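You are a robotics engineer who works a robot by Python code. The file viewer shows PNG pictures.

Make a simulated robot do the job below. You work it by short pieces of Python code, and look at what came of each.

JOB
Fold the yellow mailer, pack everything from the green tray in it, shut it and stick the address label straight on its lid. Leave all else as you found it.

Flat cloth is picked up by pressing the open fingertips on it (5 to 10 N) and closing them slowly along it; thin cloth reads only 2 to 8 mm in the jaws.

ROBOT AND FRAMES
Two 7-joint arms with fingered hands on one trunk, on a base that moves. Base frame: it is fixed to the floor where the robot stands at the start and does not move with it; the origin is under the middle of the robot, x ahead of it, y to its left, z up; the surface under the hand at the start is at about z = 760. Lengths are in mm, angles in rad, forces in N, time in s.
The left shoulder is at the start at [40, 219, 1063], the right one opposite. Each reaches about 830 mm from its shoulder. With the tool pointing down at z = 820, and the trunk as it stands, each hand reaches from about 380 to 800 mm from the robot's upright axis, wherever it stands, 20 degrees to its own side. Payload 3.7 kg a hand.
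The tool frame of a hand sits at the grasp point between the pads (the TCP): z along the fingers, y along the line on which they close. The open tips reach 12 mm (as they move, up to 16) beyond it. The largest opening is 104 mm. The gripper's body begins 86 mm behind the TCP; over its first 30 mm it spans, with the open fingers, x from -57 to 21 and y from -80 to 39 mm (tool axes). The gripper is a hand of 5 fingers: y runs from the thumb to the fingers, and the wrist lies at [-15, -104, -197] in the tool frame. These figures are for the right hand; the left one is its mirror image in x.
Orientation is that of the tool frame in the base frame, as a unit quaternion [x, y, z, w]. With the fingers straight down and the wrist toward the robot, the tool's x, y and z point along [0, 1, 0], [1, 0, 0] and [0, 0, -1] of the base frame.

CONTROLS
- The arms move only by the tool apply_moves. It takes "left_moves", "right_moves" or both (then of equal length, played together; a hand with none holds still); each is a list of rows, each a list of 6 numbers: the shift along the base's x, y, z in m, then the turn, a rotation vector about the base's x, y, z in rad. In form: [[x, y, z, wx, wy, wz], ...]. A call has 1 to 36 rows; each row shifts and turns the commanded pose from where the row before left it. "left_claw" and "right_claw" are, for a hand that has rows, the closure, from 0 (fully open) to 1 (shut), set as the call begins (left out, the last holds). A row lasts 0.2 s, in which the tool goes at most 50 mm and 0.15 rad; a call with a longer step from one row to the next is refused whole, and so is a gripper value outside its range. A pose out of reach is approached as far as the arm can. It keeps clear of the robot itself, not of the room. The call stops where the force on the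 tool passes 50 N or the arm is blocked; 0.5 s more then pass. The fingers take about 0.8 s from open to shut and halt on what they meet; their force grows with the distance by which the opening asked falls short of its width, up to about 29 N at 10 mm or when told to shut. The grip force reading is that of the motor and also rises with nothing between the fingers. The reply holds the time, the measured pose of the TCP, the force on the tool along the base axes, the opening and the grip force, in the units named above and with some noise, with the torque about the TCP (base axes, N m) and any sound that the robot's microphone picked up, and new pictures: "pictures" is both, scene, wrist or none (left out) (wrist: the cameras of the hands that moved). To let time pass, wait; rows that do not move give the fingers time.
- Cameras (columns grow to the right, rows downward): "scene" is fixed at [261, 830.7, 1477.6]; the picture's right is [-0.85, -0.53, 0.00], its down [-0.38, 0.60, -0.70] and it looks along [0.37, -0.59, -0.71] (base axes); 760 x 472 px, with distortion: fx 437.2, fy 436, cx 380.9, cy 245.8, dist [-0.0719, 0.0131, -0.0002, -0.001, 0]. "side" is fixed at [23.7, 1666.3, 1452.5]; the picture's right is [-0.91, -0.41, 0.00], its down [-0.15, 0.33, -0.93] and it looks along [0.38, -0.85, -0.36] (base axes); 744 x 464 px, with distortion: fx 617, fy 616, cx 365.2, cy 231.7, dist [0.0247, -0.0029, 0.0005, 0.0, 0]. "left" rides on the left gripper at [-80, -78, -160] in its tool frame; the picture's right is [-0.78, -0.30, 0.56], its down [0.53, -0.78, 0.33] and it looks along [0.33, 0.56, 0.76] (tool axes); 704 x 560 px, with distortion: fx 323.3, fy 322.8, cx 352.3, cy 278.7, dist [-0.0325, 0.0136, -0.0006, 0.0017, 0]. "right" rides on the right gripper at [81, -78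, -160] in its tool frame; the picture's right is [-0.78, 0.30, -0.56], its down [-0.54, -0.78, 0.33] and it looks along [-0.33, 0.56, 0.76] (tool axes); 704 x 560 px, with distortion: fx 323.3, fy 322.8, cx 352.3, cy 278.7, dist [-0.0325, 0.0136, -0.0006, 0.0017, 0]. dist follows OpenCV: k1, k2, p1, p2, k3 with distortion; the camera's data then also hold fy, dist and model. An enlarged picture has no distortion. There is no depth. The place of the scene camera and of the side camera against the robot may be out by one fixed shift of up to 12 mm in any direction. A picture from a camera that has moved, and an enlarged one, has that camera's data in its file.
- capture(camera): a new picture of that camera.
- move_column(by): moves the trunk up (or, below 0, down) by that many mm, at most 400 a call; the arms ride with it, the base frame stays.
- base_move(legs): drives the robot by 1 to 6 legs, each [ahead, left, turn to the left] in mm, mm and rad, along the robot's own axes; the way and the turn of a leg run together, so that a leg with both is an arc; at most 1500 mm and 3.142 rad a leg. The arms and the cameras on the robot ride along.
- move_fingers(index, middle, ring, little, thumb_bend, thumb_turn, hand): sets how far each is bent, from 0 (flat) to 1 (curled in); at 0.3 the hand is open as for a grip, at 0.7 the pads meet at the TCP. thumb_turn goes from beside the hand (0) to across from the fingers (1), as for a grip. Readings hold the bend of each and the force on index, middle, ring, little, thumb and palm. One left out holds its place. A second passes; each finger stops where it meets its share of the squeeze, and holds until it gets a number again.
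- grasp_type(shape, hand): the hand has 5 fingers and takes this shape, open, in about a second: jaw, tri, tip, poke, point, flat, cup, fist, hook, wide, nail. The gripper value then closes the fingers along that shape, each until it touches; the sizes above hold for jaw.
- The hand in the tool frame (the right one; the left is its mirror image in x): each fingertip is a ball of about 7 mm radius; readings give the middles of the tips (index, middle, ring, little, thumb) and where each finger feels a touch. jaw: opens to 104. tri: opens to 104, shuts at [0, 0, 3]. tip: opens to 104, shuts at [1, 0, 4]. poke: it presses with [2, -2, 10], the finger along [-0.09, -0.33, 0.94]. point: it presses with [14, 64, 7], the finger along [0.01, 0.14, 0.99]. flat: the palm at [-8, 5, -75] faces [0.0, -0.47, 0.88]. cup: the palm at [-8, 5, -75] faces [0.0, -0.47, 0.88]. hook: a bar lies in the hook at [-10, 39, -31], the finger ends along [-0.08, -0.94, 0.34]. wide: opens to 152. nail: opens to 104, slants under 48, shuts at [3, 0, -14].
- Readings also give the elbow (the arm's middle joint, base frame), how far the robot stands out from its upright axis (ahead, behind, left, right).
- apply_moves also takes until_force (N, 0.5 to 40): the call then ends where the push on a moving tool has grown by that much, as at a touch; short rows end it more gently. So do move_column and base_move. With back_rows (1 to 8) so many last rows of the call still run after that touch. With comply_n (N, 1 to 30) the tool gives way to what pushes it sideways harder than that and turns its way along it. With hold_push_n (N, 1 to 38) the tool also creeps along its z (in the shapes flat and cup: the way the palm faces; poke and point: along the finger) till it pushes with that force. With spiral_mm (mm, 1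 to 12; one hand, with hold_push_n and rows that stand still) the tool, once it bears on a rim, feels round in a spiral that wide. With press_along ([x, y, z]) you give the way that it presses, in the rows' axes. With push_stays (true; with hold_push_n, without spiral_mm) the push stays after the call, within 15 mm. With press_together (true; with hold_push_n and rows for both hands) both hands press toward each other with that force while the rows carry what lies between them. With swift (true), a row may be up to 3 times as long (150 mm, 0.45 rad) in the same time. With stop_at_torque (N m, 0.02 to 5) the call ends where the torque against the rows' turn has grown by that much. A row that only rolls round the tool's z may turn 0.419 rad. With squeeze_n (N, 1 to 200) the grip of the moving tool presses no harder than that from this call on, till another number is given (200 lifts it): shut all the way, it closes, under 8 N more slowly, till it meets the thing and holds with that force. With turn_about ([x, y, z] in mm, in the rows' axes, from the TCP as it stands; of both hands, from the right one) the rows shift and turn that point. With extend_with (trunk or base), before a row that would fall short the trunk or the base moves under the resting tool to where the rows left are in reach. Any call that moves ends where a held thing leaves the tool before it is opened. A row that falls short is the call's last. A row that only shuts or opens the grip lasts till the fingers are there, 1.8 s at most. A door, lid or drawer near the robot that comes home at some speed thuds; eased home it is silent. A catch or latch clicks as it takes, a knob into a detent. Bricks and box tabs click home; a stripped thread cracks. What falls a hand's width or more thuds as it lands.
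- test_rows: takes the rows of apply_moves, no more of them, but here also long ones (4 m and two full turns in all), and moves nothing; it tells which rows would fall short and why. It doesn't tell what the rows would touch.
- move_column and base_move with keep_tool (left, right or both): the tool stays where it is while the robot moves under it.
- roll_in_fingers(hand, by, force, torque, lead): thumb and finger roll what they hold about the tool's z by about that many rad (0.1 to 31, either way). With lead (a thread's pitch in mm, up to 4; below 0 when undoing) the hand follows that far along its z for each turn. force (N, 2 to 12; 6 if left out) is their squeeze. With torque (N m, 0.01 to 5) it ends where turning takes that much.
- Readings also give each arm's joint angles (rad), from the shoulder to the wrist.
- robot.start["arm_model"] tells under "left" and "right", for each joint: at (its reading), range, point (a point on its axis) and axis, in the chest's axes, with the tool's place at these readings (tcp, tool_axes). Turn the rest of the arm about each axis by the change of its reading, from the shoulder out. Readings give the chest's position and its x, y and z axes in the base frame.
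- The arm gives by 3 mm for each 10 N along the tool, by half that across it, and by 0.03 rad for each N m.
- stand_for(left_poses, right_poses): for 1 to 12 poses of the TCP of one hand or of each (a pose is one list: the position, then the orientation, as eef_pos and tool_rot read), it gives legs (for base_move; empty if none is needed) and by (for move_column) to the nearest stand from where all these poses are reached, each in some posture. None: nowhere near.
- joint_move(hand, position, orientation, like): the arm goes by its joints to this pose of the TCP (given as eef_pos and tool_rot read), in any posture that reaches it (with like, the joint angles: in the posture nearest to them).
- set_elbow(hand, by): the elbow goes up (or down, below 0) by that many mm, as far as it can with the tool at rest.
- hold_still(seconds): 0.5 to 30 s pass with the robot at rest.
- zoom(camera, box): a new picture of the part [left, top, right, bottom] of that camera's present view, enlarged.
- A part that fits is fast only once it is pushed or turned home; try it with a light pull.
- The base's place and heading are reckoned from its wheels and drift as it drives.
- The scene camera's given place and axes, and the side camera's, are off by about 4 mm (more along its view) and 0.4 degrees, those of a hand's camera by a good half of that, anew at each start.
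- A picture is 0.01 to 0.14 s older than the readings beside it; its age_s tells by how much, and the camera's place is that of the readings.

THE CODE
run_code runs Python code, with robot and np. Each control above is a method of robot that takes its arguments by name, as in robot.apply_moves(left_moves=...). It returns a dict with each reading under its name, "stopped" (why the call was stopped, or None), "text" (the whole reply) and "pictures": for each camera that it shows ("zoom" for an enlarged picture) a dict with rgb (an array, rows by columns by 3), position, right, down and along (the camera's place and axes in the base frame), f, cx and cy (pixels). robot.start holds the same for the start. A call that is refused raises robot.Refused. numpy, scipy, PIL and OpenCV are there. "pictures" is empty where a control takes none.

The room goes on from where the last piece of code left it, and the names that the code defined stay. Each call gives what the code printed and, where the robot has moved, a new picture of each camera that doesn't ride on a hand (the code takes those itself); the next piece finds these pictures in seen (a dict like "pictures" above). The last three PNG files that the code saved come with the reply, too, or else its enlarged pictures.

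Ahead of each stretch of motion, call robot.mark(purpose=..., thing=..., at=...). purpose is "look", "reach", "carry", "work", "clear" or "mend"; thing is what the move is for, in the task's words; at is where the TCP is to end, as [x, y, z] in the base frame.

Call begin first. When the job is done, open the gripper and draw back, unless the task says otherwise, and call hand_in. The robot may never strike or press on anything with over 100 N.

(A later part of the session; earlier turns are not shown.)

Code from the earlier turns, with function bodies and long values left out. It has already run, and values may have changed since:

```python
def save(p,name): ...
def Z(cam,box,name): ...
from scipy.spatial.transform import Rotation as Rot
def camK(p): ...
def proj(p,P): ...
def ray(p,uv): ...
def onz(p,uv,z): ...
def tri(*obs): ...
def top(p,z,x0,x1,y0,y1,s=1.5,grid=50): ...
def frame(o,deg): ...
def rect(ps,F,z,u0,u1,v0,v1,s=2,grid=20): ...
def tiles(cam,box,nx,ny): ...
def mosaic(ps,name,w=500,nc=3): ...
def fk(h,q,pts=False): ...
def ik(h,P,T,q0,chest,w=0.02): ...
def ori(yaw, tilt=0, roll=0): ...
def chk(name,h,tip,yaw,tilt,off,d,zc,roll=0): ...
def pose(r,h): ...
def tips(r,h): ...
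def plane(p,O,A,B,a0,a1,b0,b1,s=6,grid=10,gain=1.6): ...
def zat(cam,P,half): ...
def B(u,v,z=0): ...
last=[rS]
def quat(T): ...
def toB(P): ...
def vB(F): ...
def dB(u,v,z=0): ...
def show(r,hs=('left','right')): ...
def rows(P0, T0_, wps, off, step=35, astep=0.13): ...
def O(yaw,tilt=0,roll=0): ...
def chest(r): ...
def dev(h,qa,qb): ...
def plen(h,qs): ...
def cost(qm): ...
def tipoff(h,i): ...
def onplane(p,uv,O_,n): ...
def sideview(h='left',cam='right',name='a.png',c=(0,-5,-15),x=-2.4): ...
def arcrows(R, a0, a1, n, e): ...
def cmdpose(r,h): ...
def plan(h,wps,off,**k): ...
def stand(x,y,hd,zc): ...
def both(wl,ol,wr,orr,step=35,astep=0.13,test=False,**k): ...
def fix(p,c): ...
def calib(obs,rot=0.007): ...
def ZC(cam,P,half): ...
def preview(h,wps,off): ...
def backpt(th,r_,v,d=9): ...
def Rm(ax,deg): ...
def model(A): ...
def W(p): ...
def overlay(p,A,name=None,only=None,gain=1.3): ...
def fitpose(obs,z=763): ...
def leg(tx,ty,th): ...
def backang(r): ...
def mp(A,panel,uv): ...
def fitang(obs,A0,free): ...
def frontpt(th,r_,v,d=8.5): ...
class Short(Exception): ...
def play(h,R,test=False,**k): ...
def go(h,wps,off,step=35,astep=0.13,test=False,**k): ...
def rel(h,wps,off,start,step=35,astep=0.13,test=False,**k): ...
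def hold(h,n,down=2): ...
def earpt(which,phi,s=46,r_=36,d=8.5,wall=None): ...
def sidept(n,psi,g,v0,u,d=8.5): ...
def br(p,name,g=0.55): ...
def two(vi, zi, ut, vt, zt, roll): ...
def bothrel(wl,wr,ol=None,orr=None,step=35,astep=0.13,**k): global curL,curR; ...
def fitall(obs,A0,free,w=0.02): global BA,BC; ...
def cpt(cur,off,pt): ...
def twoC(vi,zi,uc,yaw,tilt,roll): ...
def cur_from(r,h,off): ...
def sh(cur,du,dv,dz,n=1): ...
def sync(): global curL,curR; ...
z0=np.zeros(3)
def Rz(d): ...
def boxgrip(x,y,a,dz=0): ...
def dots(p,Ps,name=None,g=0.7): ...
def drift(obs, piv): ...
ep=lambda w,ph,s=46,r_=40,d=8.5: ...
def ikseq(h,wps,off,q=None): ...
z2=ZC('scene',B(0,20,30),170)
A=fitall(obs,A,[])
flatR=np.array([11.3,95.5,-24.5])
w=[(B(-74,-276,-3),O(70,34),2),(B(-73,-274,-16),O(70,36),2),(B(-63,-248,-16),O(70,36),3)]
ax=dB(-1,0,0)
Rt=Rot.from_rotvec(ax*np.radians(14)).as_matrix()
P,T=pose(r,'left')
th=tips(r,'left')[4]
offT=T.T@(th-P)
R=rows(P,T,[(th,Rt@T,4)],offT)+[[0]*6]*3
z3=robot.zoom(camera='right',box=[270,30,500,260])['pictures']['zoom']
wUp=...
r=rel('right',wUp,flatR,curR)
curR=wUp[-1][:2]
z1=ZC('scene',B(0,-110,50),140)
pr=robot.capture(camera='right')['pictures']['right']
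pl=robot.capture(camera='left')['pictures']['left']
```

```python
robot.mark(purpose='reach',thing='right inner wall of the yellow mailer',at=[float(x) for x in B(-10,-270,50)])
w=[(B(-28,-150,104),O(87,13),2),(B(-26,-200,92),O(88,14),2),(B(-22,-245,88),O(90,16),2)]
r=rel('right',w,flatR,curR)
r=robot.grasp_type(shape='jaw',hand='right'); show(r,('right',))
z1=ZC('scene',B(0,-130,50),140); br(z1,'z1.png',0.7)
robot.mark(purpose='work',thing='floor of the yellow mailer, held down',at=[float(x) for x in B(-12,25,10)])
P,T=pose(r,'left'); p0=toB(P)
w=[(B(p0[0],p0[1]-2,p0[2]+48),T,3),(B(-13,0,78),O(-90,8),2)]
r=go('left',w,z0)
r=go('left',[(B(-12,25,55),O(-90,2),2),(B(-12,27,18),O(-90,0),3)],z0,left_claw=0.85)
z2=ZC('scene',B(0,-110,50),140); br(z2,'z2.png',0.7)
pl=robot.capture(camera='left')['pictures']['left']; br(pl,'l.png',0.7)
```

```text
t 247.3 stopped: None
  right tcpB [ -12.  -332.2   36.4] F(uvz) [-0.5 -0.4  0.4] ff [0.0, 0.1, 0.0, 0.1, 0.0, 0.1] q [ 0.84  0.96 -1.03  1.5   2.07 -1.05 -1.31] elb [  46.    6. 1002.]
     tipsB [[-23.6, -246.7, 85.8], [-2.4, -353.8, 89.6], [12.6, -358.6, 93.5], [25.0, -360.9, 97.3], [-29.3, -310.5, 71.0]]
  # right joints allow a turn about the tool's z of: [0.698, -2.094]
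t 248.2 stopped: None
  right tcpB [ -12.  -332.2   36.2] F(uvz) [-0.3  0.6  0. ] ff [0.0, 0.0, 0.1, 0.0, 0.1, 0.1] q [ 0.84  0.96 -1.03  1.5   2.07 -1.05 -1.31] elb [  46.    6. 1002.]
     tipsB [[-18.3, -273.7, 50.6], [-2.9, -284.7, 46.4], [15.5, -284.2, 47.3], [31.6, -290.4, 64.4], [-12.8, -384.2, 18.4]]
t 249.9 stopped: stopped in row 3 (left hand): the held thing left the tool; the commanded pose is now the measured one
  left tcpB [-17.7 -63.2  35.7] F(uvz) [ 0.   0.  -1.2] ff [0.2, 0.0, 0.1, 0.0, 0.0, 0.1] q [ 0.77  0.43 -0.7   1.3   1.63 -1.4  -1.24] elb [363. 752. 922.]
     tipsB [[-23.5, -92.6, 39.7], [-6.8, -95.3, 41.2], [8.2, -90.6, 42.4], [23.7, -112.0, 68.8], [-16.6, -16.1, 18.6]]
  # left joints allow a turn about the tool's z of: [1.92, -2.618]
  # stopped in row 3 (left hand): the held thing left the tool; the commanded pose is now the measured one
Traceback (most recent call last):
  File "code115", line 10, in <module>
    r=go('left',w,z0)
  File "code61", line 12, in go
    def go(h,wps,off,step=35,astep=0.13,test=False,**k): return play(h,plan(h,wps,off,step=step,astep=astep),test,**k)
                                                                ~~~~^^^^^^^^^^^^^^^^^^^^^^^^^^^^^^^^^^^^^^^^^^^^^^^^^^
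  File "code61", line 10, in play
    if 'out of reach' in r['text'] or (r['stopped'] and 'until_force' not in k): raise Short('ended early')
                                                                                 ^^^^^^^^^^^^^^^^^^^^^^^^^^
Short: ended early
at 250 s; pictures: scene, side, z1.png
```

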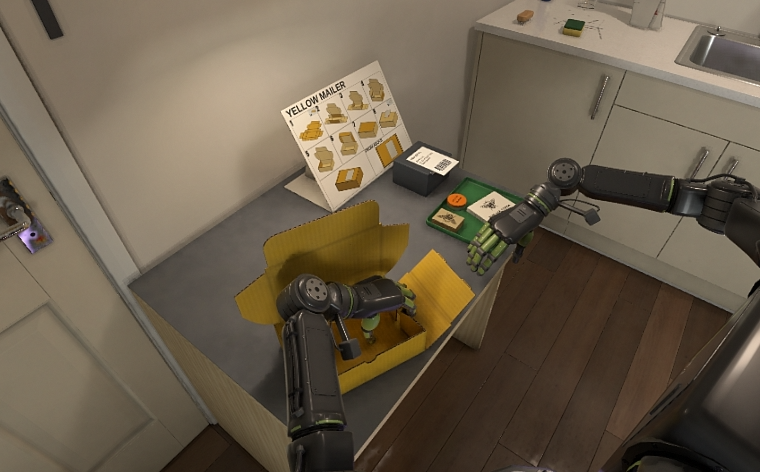

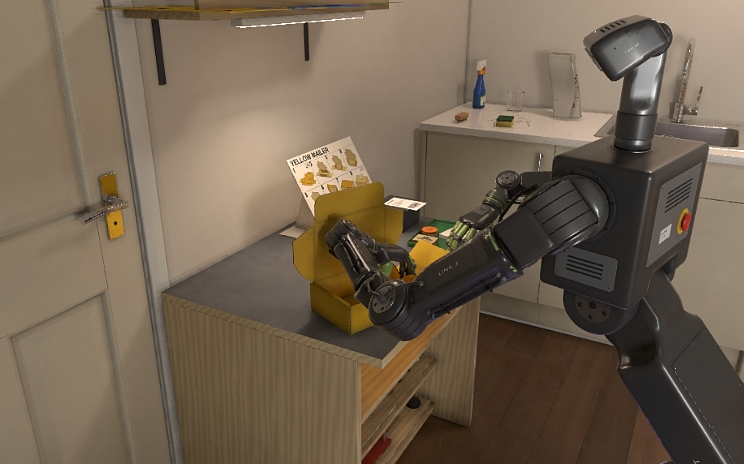

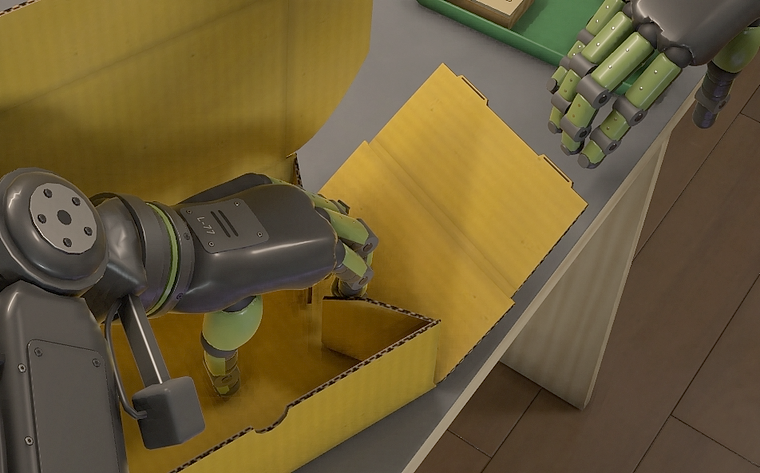

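```python
r=last[0]; P,T=pose(r,'left'); p0=toB(P)
w=[(B(p0[0],p0[1]-2,p0[2]+42),T,3),(B(-13,10,80),O(-90,6),3)]
r=go('left',w,z0)
z2=ZC('scene',B(0,-60,50),180); br(z2,'z2.png',0.7)
pl=robot.capture(camera='left')['pictures']['left']; br(pl,'l.png',0.7)
pr=robot.capture(camera='right')['pictures']['right']; br(pr,'r.png',0.7)
```

```text
t 251.8 stopped: None
  left tcpB [-11.6  11.1  78.1] F(uvz) [0.4 0.4 0.5] ff [0.0, 0.1, 0.1, 0.0, 0.0, 0.0] q [ 0.89  0.55 -0.7   1.36  1.58 -1.53 -1.14] elb [388. 782. 962.]
     tipsB [[-17.1, -19.6, 77.1], [0.2, -21.1, 77.9], [15.1, -16.3, 79.9], [31.2, -41.7, 102.1], [-11.7, 60.6, 69.7]]
  # left joints allow a turn about the tool's z of: [1.92, -2.443]
at 252 s; pictures: scene, side, z2.png, l.png, r.png
```

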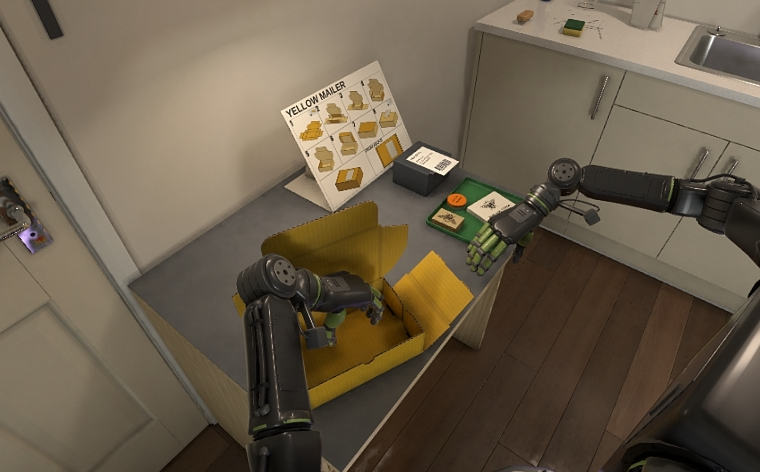

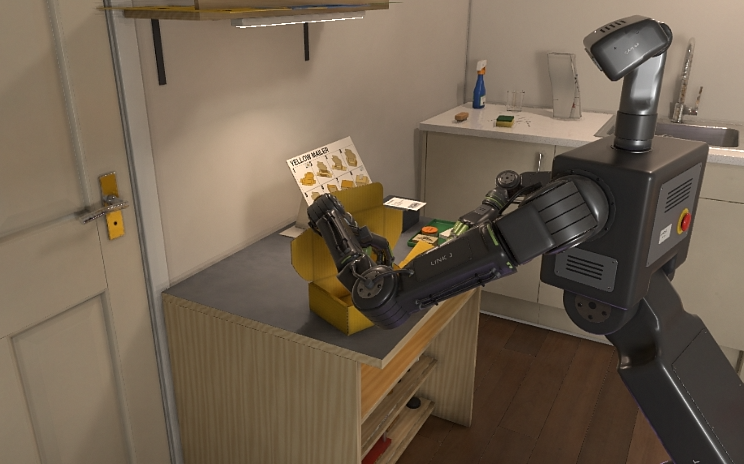

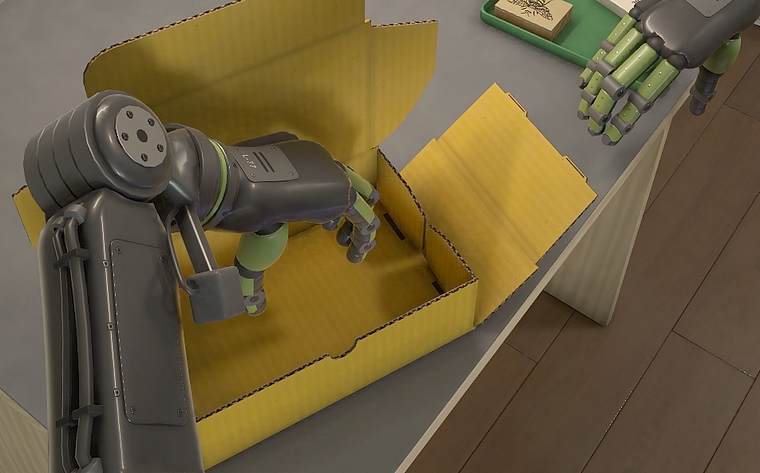

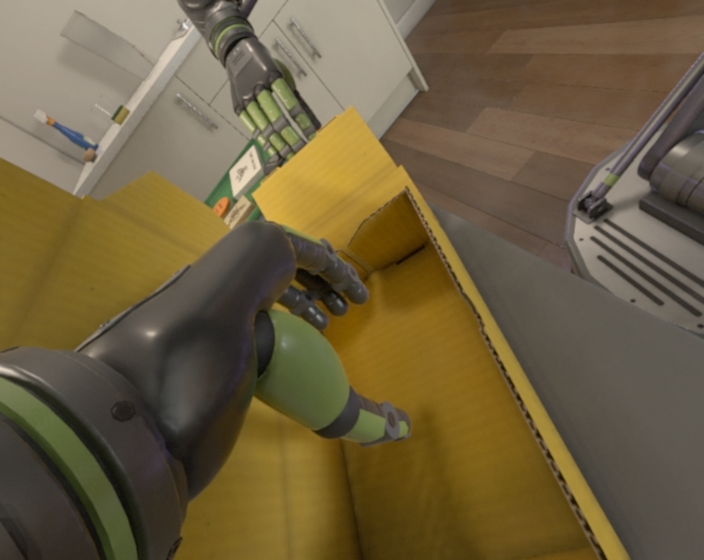

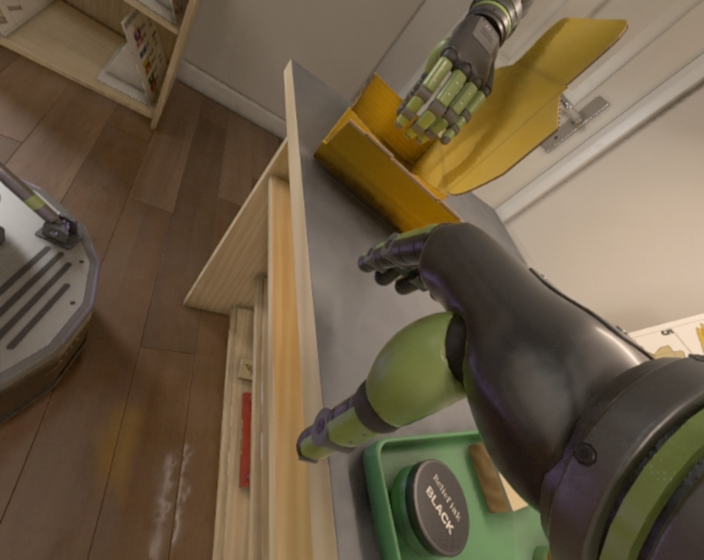

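```python
obs=[(z2,'base',(-75,-115),(475,328)),(z2,'front',(-140.5,-111.5),(478,281)),(z2,'back',(141.5,-111.5),(378,150)),(z2,'inR',(-68,-254),(597,196)),(z2,'inR',(68,-254),(496,83)),(z2,'outR',(-75,-182),(538,267)),(z2,'outR',(75,-182),(434,138)),(z2,'base',(38.7,-108),(393,227)),
     (pl,'inR',(-68,-254),(353,106),0.7),(pl,'inR',(68,-254),(252,194),0.7),(pl,'outR',(-75,-182),(403,166),0.7),(pl,'front',(-140.5,-111.5),(408,186),0.7),(pr,'base',(-75,-115),(315,154),0.5)]
A.update(efR=88,ebR=88,outR=36,topR=2,inR=2); A=fitall(obs,A,['outR','inR','front','back'])
overlay(z2,A,'o1.png')
r=go('left',[(B(-12,24,50),O(-90,2),2),(B(-12,25,19),O(-90,0),3)],z0,left_claw=0.85); print(r['left_fingertips'])
r=hold('left',18); print(r.get('left_touch'))
z1=ZC('scene',B(0,-60,50),180); br(z1,'z1.png',0.7)
```

```text
BC [548.2 484.9 760. ] BA -27.7 moved uv 0.3 19.9 turn -2.7
{'back': 94.2, 'lid': 4, 'front': 88.2, 'efL': 90, 'ebL': 90, 'outL': 90, 'topL': 90, 'inL': 90, 'efR': 88, 'ebR': 88, 'outR': 37.5, 'topR': 2, 'inR': 1.7} res [ 0. -1.  0.  0.  1. -1.  0.  0. -1.  0. -1.  2. -1.  1.  0. -0. -1.  0.
  0.  0. -2.  1. -1. -0. -2.  1.]
t 253.3 stopped: None
  left tcpB [-14.2  25.   19.8] F(uvz) [-0.4 -0.9 -0.1] ff [0.0, 0.0, 0.1, 0.0, 0.0, 0.0] q [ 0.86  0.55 -0.75  1.25  1.5  -1.52 -1.3 ] elb [378. 784. 952.]
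     tipsB [[-20.4, 16.9, 17.9], [-3.2, 13.3, 16.7], [13.5, 8.6, 20.1], [28.2, 6.4, 32.3], [-14.9, 32.0, 19.6]]
  # left joints allow a turn about the tool's z of: [1.92, -3.142]
[[-6.2, 8.2, 1.9], [11.0, 11.7, 3.1], [27.7, 16.3, -0.3], [42.4, 18.5, -12.5], [-0.8, -7.0, 0.2]]
t 255.2 stopped: None
  left tcpB [-11.3  25.9  13.6] F(uvz) [ 0.6  3.  15.7] ff [3.2, 0.8, 0.1, 0.0, 11.5, 0.0] q [ 0.85  0.54 -0.75  1.23  1.5  -1.52 -1.32] elb [380. 781. 951.]
     tipsB [[-17.6, 17.1, 11.1], [-0.6, 13.9, 11.5], [16.4, 9.5, 14.0], [31.0, 7.3, 26.3], [-11.9, 34.1, 12.9]]
  # left joints allow a turn about the tool's z of: [1.745, -3.142]
[[-9.6, 9.4, 9.9], [7.2, 9.0, 10.1], None, None, [-4.0, -10.9, 10.3]]
at 255 s; pictures: scene, side, o1.png, z1.png
```

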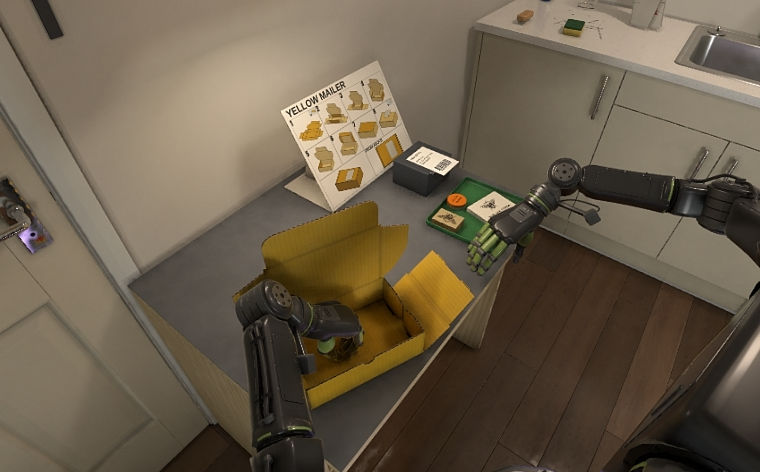

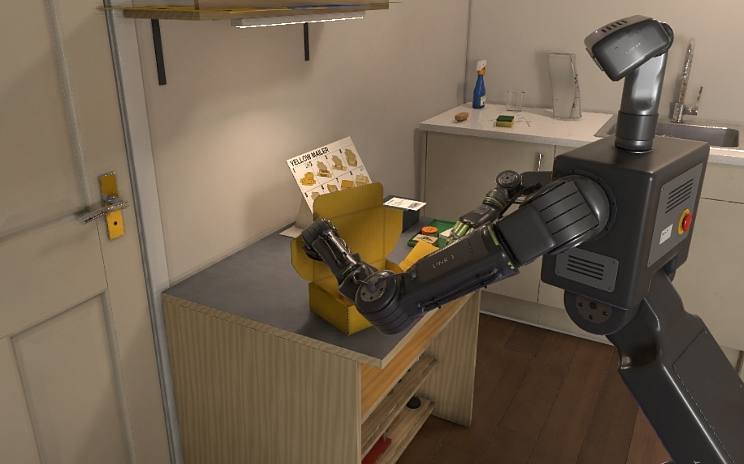

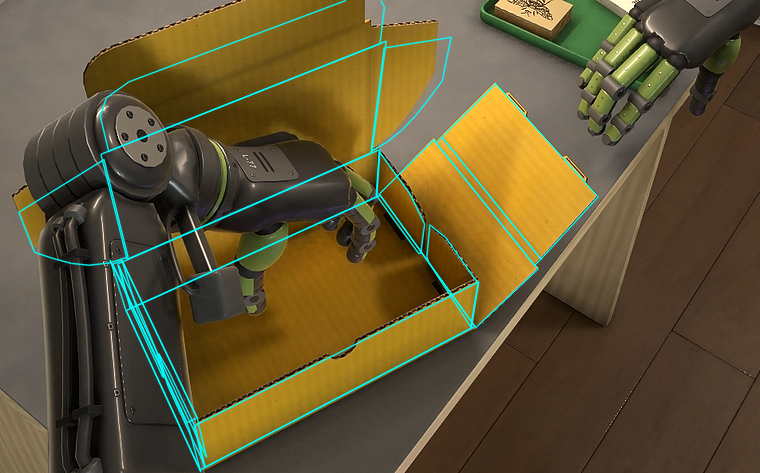

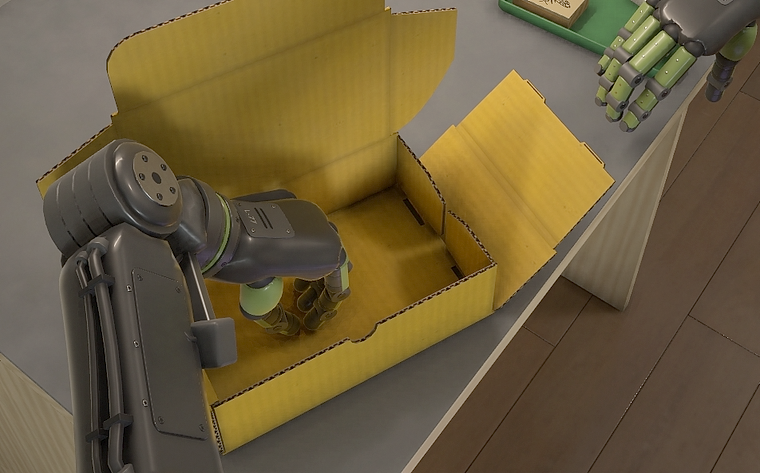

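```python
A.update(back=90,lid=2)
def midR(c): return np.array([-11,59-52*c,4.])
def thumbR(c): return np.array([0,-60+52*c,3.])
sp=lambda ps,g,v0,d=9.5: sidept('R',ps,g,v0,1,d=d)
w=[(sp(37.5,3,243)+dB(0,-22,-4),O(90,45),4),(sp(37.5,3,243),O(90,47),1),(sp(60,25,238),O(90,45),3),(sp(80,42,232),O(90,42),3),(sp(90,55,230),O(90,37),3),(sp(90,75,232),O(90,32),2)]
for x in w: print(toB(x[0]).round(0),'thumb',toB(x[0]+x[1]@(thumbR(.45)-midR(.45))).round(0))
robot.mark(purpose='work',thing='right side wall of the yellow mailer',at=[float(x) for x in w[-1][0]-w[-1][1]@midR(.45)])
r=go('right',w,midR(.45),right_claw=0.45); curR=w[-1][:2]; show(r); print(r.get('right_touch'),r['right_fingertips'])
z1=ZC('scene',B(0,-90,50),140); br(z1,'z1.png',0.7)
pr=robot.capture(camera='right')['pictures']['right']; br(pr,'r.png',0.7)
pl=robot.capture(camera='left')['pictures']['left']; br(pl,'l.png',0.7)
```

```text
[   1. -243.   71.] thumb [ -10. -295.   20.]
[   1. -221.   75.] thumb [ -10. -271.   22.]
[   1. -164.  114.] thumb [ -10. -216.   64.]
[   1. -110.  116.] thumb [ -10. -165.   68.]
[  1. -83. 106.] thumb [ -10. -142.   63.]
[  1. -71.  94.] thumb [ -10. -133.   57.]
t 258.9 stopped: None
  right tcpB [  -7.8 -104.6   79.3] F(uvz) [ 0.1 -2.1  2. ] ff [0.0, 2.4, 0.1, 0.0, 0.1, 0.1] q [ 0.98  0.54 -1.25  1.5   2.05 -0.6  -1.09] elb [160.  80. 972.]
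     tipsB [[-14.1, -71.5, 95.7], [2.4, -72.7, 94.8], [19.4, -73.6, 96.9], [34.5, -78.6, 109.8], [-7.8, -133.3, 57.6]]
  # right joints allow a turn about the tool's z of: [0.175, -2.443]
t 258.9 stopped: None
  left tcpB [-12.5  24.5  13.1] F(uvz) [-0.9  0.3 18.8] ff [9.6, 1.8, 0.2, 0.1, 7.0, 0.0] q [ 0.85  0.53 -0.75  1.22  1.5  -1.51 -1.32] elb [378. 780. 953.]
     tipsB [[-17.8, 15.7, 11.2], [-0.8, 12.6, 10.2], [15.1, 8.2, 13.6], [29.8, 6.0, 25.9], [-13.4, 34.5, 12.1]]
  right tcpB [  -7.8 -104.6   79.3] F(uvz) [ 0.1 -2.1  2. ] ff [0.0, 2.4, 0.1, 0.0, 0.1, 0.1] q [ 0.98  0.54 -1.25  1.5   2.05 -0.6  -1.09] elb [160.  80. 972.]
     tipsB [[-14.1, -71.5, 95.7], [2.4, -72.7, 94.8], [19.4, -73.6, 96.9], [34.5, -78.6, 109.8], [-7.8, -133.3, 57.6]]
  # right joints allow a turn about the tool's z of: [0.175, -2.443]
[None, [-9.6, 34.3, 12.7], None, None, None] [[6.2, 36.7, 3.8], [-10.3, 35.2, 3.9], [-27.3, 35.5, 1.6], [-42.3, 38.2, -12.0], [0.0, -35.9, 3.0]]
at 259 s; pictures: scene, side, z1.png, r.png, l.png
```

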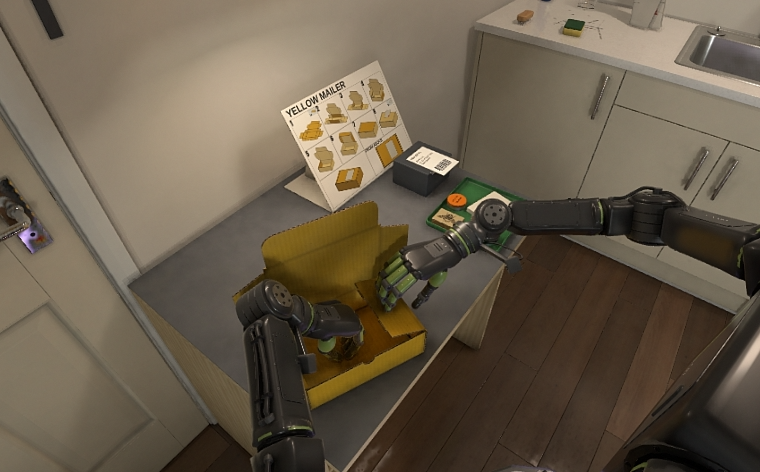

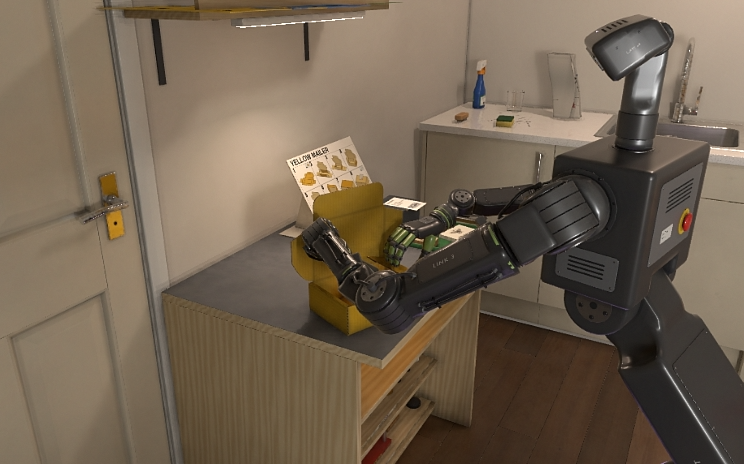

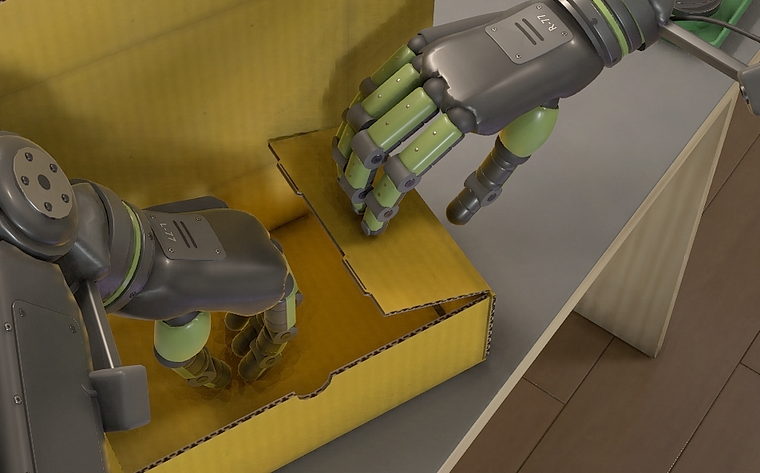

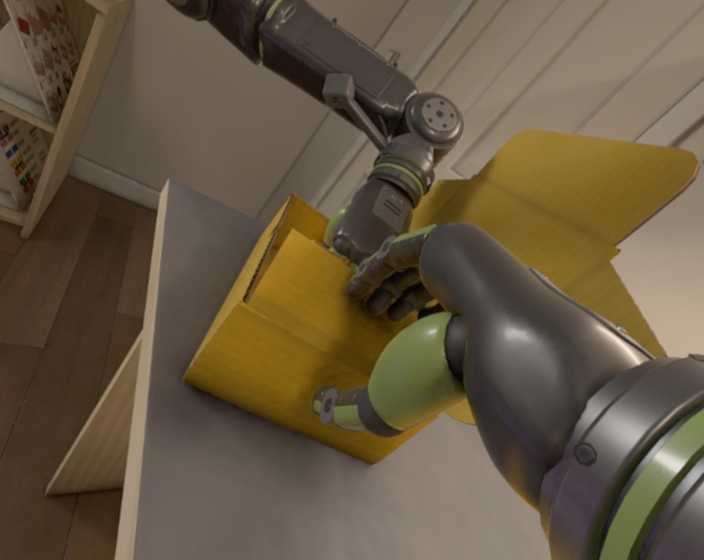

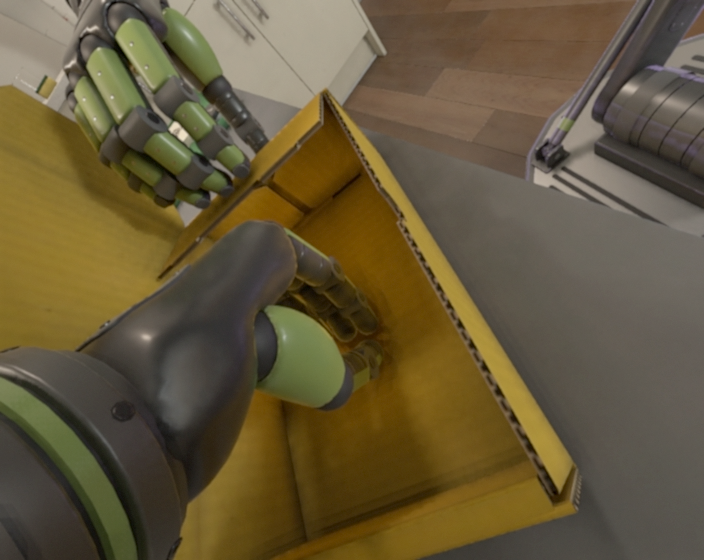

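```python
cT=(curR[0]-curR[1]@midR(.45),curR[1])
def pstep(c,pts,**k):
    global cT
    w=[(B(1,v,z)-O(90,t)@midR(c),O(90,t),n) for v,z,t,n in pts]
    print('thumb',[toB(x[0]+x[1]@thumbR(c)).round(0).tolist() for x in w])
    try:
        r=rel('right',w,z0,cT,right_claw=c,**k); cT=w[-1][:2]
    except Short as e:
        print(e); r=last[0]; cT=cmdpose(r,'right'); raise
    print(r['right_grip_width'],r['right_gripper_force'],vB(r['left_ft_force']).round(1)); return r
r=pstep(.45,[(-66,82,27,2),(-66,62,19,3)])
r=pstep(.6,[(-76,42,11,3)])
z1=ZC('scene',B(0,-90,50),140); br(z1,'z1.png',0.7)
pl=robot.capture(camera='left')['pictures']['left']; br(pl,'l.png',0.7)
pr=robot.capture(camera='right')['pictures']['right']; br(pr,'r.png',0.7)
```

```text
thumb [[-10.0, -131.0, 50.0], [-10.0, -135.0, 39.0]]
t 260.3 stopped: None
  right tcpB [ -8.2 -99.6  56.5] F(uvz) [-0.5 -0.1  2.1] ff [0.3, 1.6, 0.0, 0.1, 0.0, 0.0] q [ 1.15  0.49 -1.45  1.48  1.84 -0.61 -0.78] elb [ 190.   82. 1010.]
     tipsB [[-14.3, -63.7, 65.0], [2.6, -63.5, 65.0], [19.2, -65.6, 66.7], [34.2, -67.5, 80.4], [-7.9, -133.6, 41.2]]
  # right joints allow a turn about the tool's z of: [0.175, -2.269]
57.9 0.1 [ 1.6  0.5 17.9]
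thumb [[-10.0, -132.0, 32.0]]
t 261.5 stopped: None
  right tcpB [  -7.3 -103.2   41.9] F(uvz) [0.  2.1 2.7] ff [2.6, 0.4, 0.2, 0.0, 0.1, 0.0] q [ 1.23  0.44 -1.54  1.45  1.74 -0.67 -0.64] elb [ 209.   95. 1024.]
     tipsB [[-13.8, -70.9, 44.4], [3.1, -69.8, 43.8], [19.4, -72.6, 47.6], [36.0, -75.2, 59.1], [-7.3, -125.2, 35.3]]
  # right joints allow a turn about the tool's z of: [0.175, -1.745]
45.6 5.1 [ 0.8  0.1 18.9]
at 262 s; pictures: scene, side, z1.png, l.png, r.png
```

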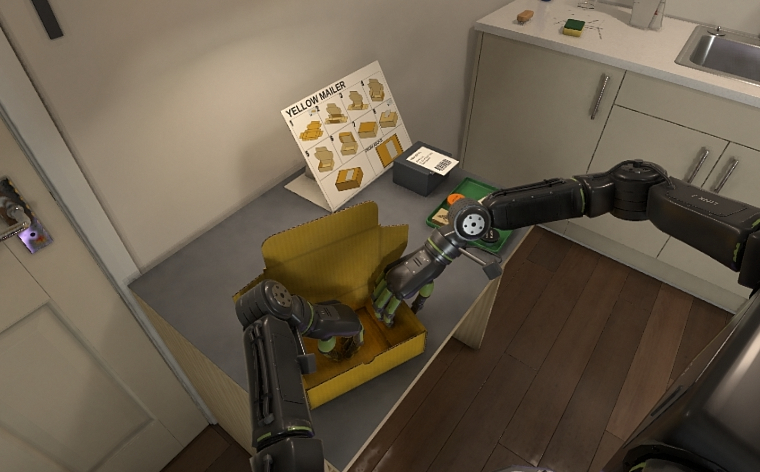

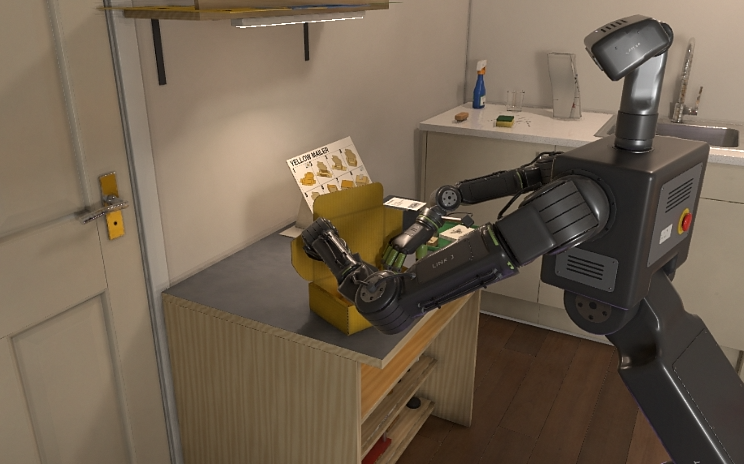

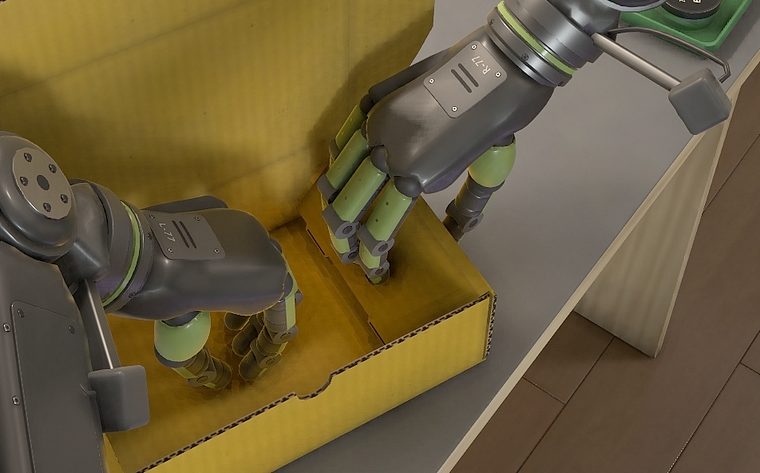

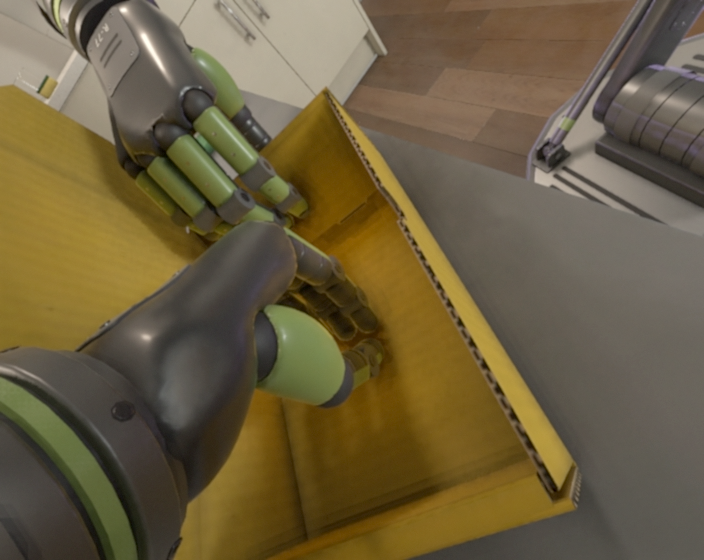

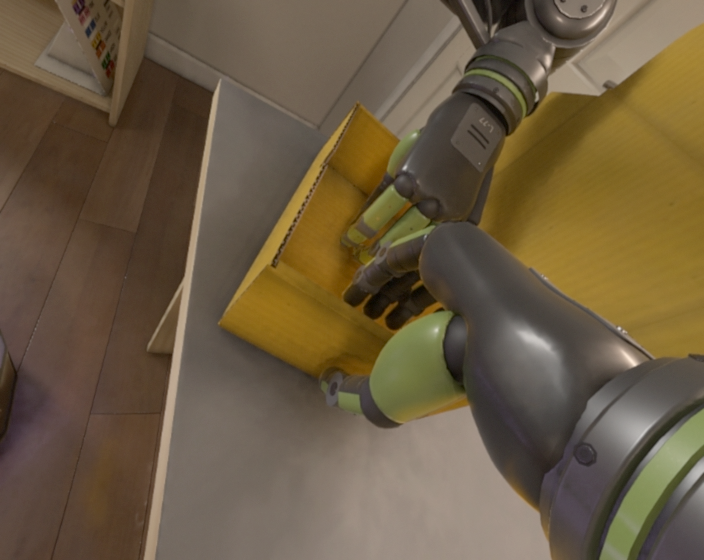

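```python
r=pstep(.75,[(-86,21,3,3)]); print(r['right_fingertips'])
pl=robot.capture(camera='left')['pictures']['left']; br(pl,'l0.png',0.7)
r=pstep(1.0,[(-102,21,0,3),(-102,21,0,2)],squeeze_n=200); print(r['right_fingertips'],r.get('right_touch'))
z1=ZC('scene',B(0,-90,50),140); br(z1,'z1.png',0.7)
pl=robot.capture(camera='left')['pictures']['left']; br(pl,'l.png',0.7)
```

```text
thumb [[-10.0, -127.0, 20.0]]
t 263.2 stopped: None
  right tcpB [  -8.3 -105.1   24. ] F(uvz) [0.3 1.1 2.3] ff [1.7, 0.5, 0.0, 0.0, 0.8, 0.0] q [ 1.3   0.37 -1.64  1.4   1.69 -0.73 -0.53] elb [ 226.  109. 1044.]
     tipsB [[-14.6, -80.6, 21.2], [2.8, -79.7, 21.0], [18.1, -80.1, 25.3], [35.2, -81.6, 37.6], [-9.5, -122.6, 21.5]]
  # right joints allow a turn about the tool's z of: [0.175, -1.222]
31.8 7.6 [ 1.1 -0.3 18.1]
[[6.2, 24.4, 4.1], [-11.2, 25.2, 4.2], [-26.5, 25.0, -0.1], [-43.5, 24.1, -12.6], [1.2, -17.6, 1.6]]
thumb [[-10.0, -117.0, 22.0], [-10.0, -117.0, 22.0]]
t 264.9 stopped: None
  right tcpB [  -9.1 -107.5   24.5] F(uvz) [ 1.8  3.5 -1.2] ff [10.1, 5.7, 1.4, 0.0, 13.6, 0.1] q [ 1.32  0.35 -1.66  1.4   1.66 -0.76 -0.48] elb [ 233.  112. 1049.]
     tipsB [[-15.4, -85.7, 20.2], [0.9, -86.0, 20.2], [18.5, -86.0, 25.0], [33.3, -89.2, 36.6], [-8.8, -121.1, 22.7]]
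  # right joints allow a turn about the tool's z of: [3.142, -1.222]
24.1 21.9 [ 0.9 -0.6 18.9]
[[6.2, 21.8, 4.4], [-10.1, 21.4, 4.4], [-27.7, 21.4, -0.3], [-42.5, 18.2, -11.9], [-0.3, -13.6, 1.7]] [[5.8, 16.5, 5.8], [-10.8, 16.9, 5.2], [-26.7, 16.2, 2.2], None, [0.2, -7.3, 2.0]]
at 266 s; pictures: scene, side, l0.png, z1.png, l.png
```

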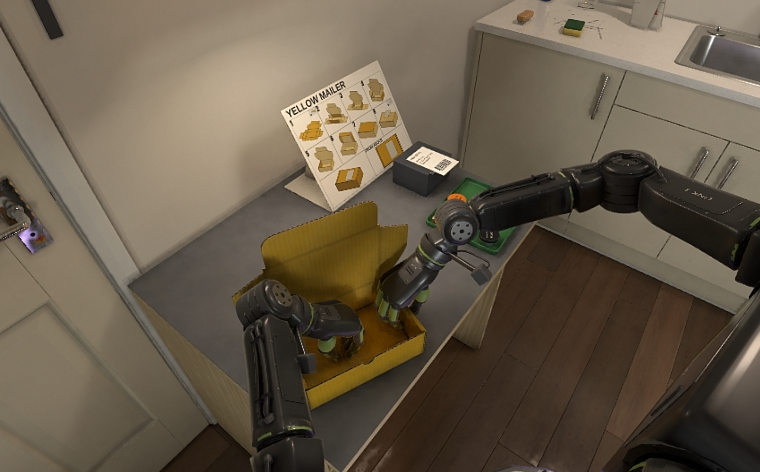

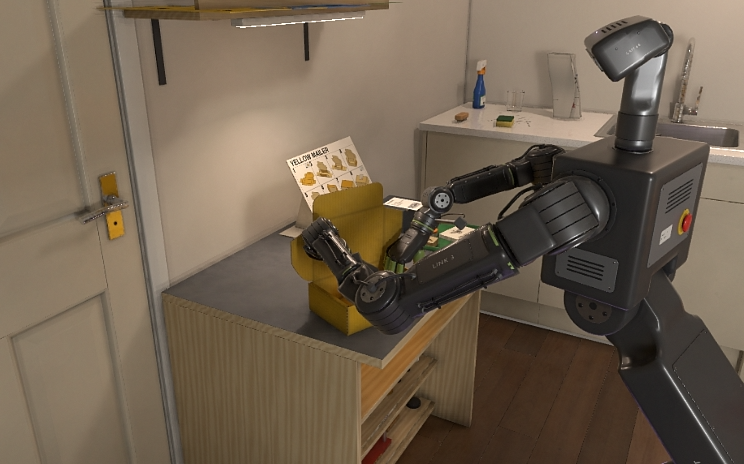

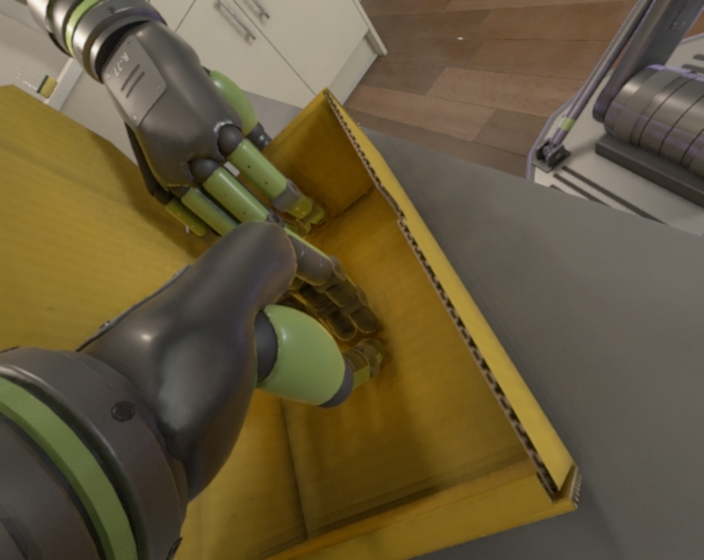

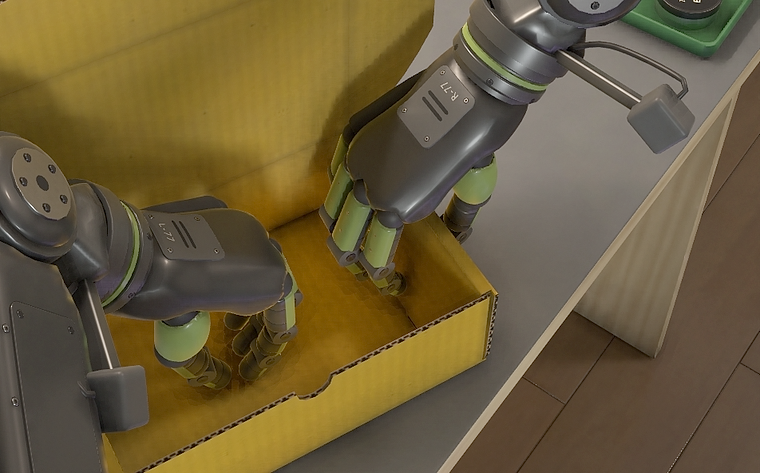

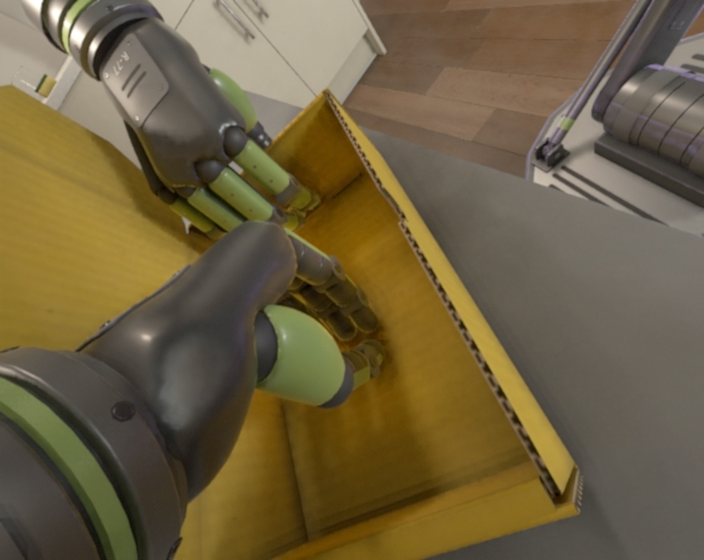

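```python
offT=np.array([0,-10,2.]); th=cT[0]+cT[1]@offT
w=[(th+dB(0,0,2),O(90,9),4),(th+dB(0,0,2),O(90,9),4)]
try:
    r=play('right',rows(cT[0],cT[1],w,offT)); cT=(w[-1][0]-w[-1][1]@offT,w[-1][1])
except Short as e: print(e); r=last[0]; cT=cmdpose(r,'right')
print(r['right_grip_width'],r['right_gripper_force'],r['right_fingertips'],vB(r['left_ft_force']).round(1))
z1=ZC('scene',B(0,-90,50),140); br(z1,'z1.png',0.7)
pl=robot.capture(camera='left')['pictures']['left']; br(pl,'l.png',0.7)
```

```text
t 267.8 stopped: None
  right tcpB [  -8.7 -112.    23.1] F(uvz) [ 0.2 -3.3 -7. ] ff [9.7, 4.7, 1.6, 3.4, 23.5, 0.0] q [ 1.23  0.43 -1.58  1.44  1.72 -0.68 -0.63] elb [ 210.   96. 1026.]
     tipsB [[-16.3, -99.6, 21.8], [2.6, -98.9, 23.5], [18.4, -98.0, 26.3], [34.3, -99.7, 36.4], [-9.3, -117.9, 20.9]]
  # right joints allow a turn about the tool's z of: [0.175, -1.571]
11.9 28.9 [[7.6, 12.1, 3.1], [-11.3, 13.0, 1.4], [-27.1, 14.3, -1.3], [-42.9, 14.0, -11.7], [0.6, -6.1, 1.3]] [ 0.3  1.4 19.2]
at 268 s; pictures: scene, side, z1.png, l.png
```

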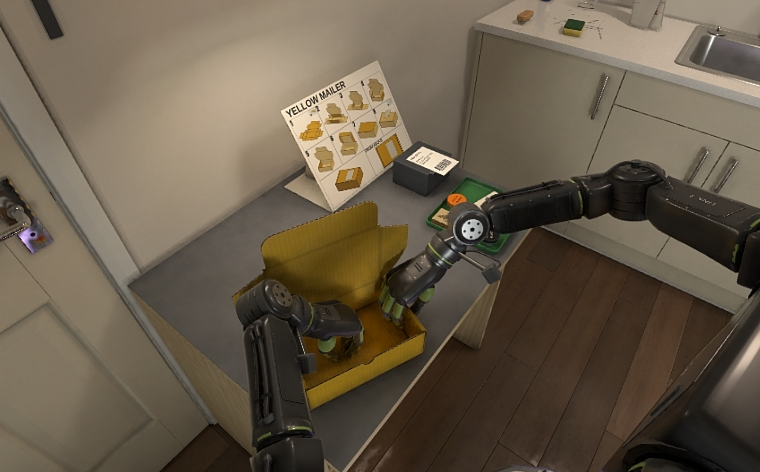

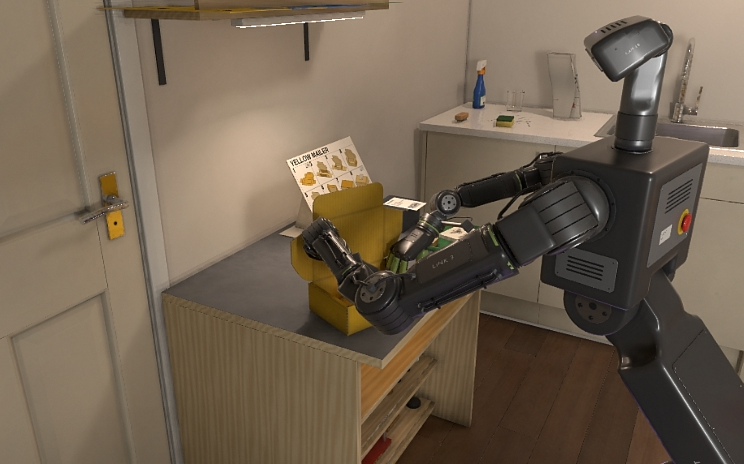

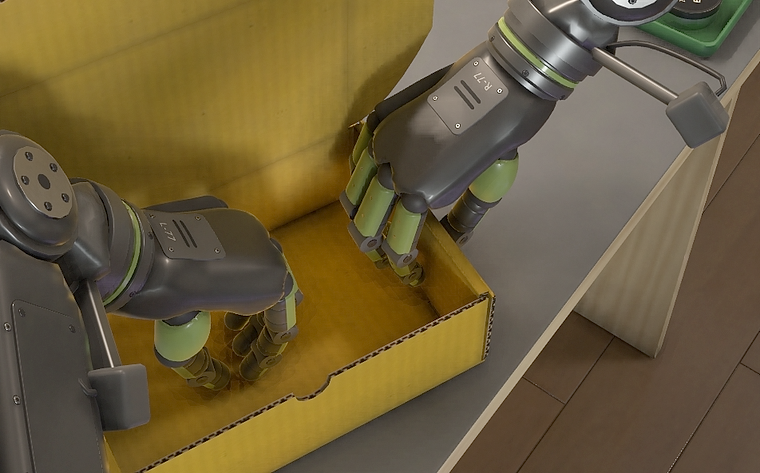

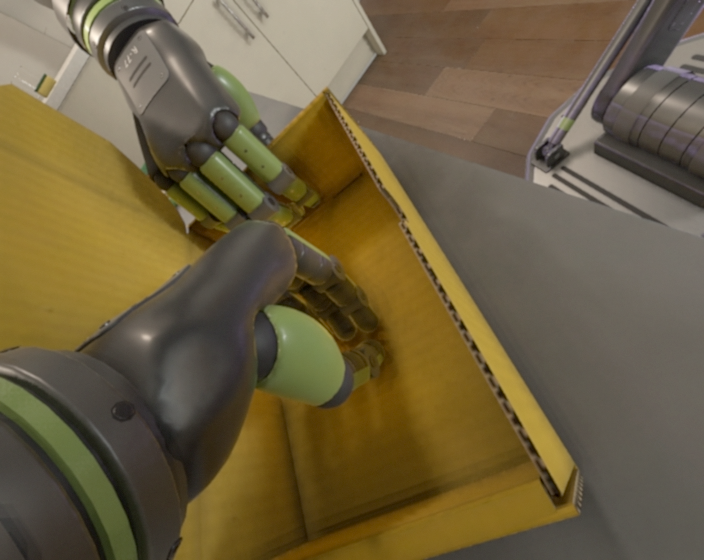

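```python
th=cT[0]+cT[1]@offT
w=[(th+dB(0,1,-6),O(90,0),4),(th+dB(0,1,-6),O(90,0),3)]
try:
    r=play('right',rows(cT[0],cT[1],w,offT)); cT=(w[-1][0]-w[-1][1]@offT,w[-1][1])
except Short as e: print(e); r=last[0]; cT=cmdpose(r,'right')
print(r['right_grip_width'],r['right_gripper_force'],r['right_fingertips'],vB(r['left_ft_force']).round(1))
z1=ZC('scene',B(0,-20,50),200); br(z1,'z1.png',0.7)
```

```text
t 269.3 stopped: None
  right tcpB [  -8.5 -111.3   23.1] F(uvz) [-1.7 -8.   5.1] ff [10.2, 5.0, 1.1, 1.1, 25.4, 0.0] q [ 1.31  0.35 -1.65  1.39  1.65 -0.78 -0.49] elb [ 232.  114. 1045.]
     tipsB [[-16.2, -100.4, 20.1], [2.5, -99.6, 20.4], [18.6, -98.7, 23.5], [33.7, -100.1, 34.4], [-8.9, -117.3, 21.9]]
  # right joints allow a turn about the tool's z of: [3.142, -1.222]
11.4 28.7 [[7.7, 10.9, 3.0], [-11.0, 11.7, 2.6], [-27.1, 12.6, -0.6], [-42.1, 11.1, -11.6], [0.4, -6.0, 1.2]] [ 0.6  3.1 17.8]
at 269 s; pictures: scene, side, z1.png
```

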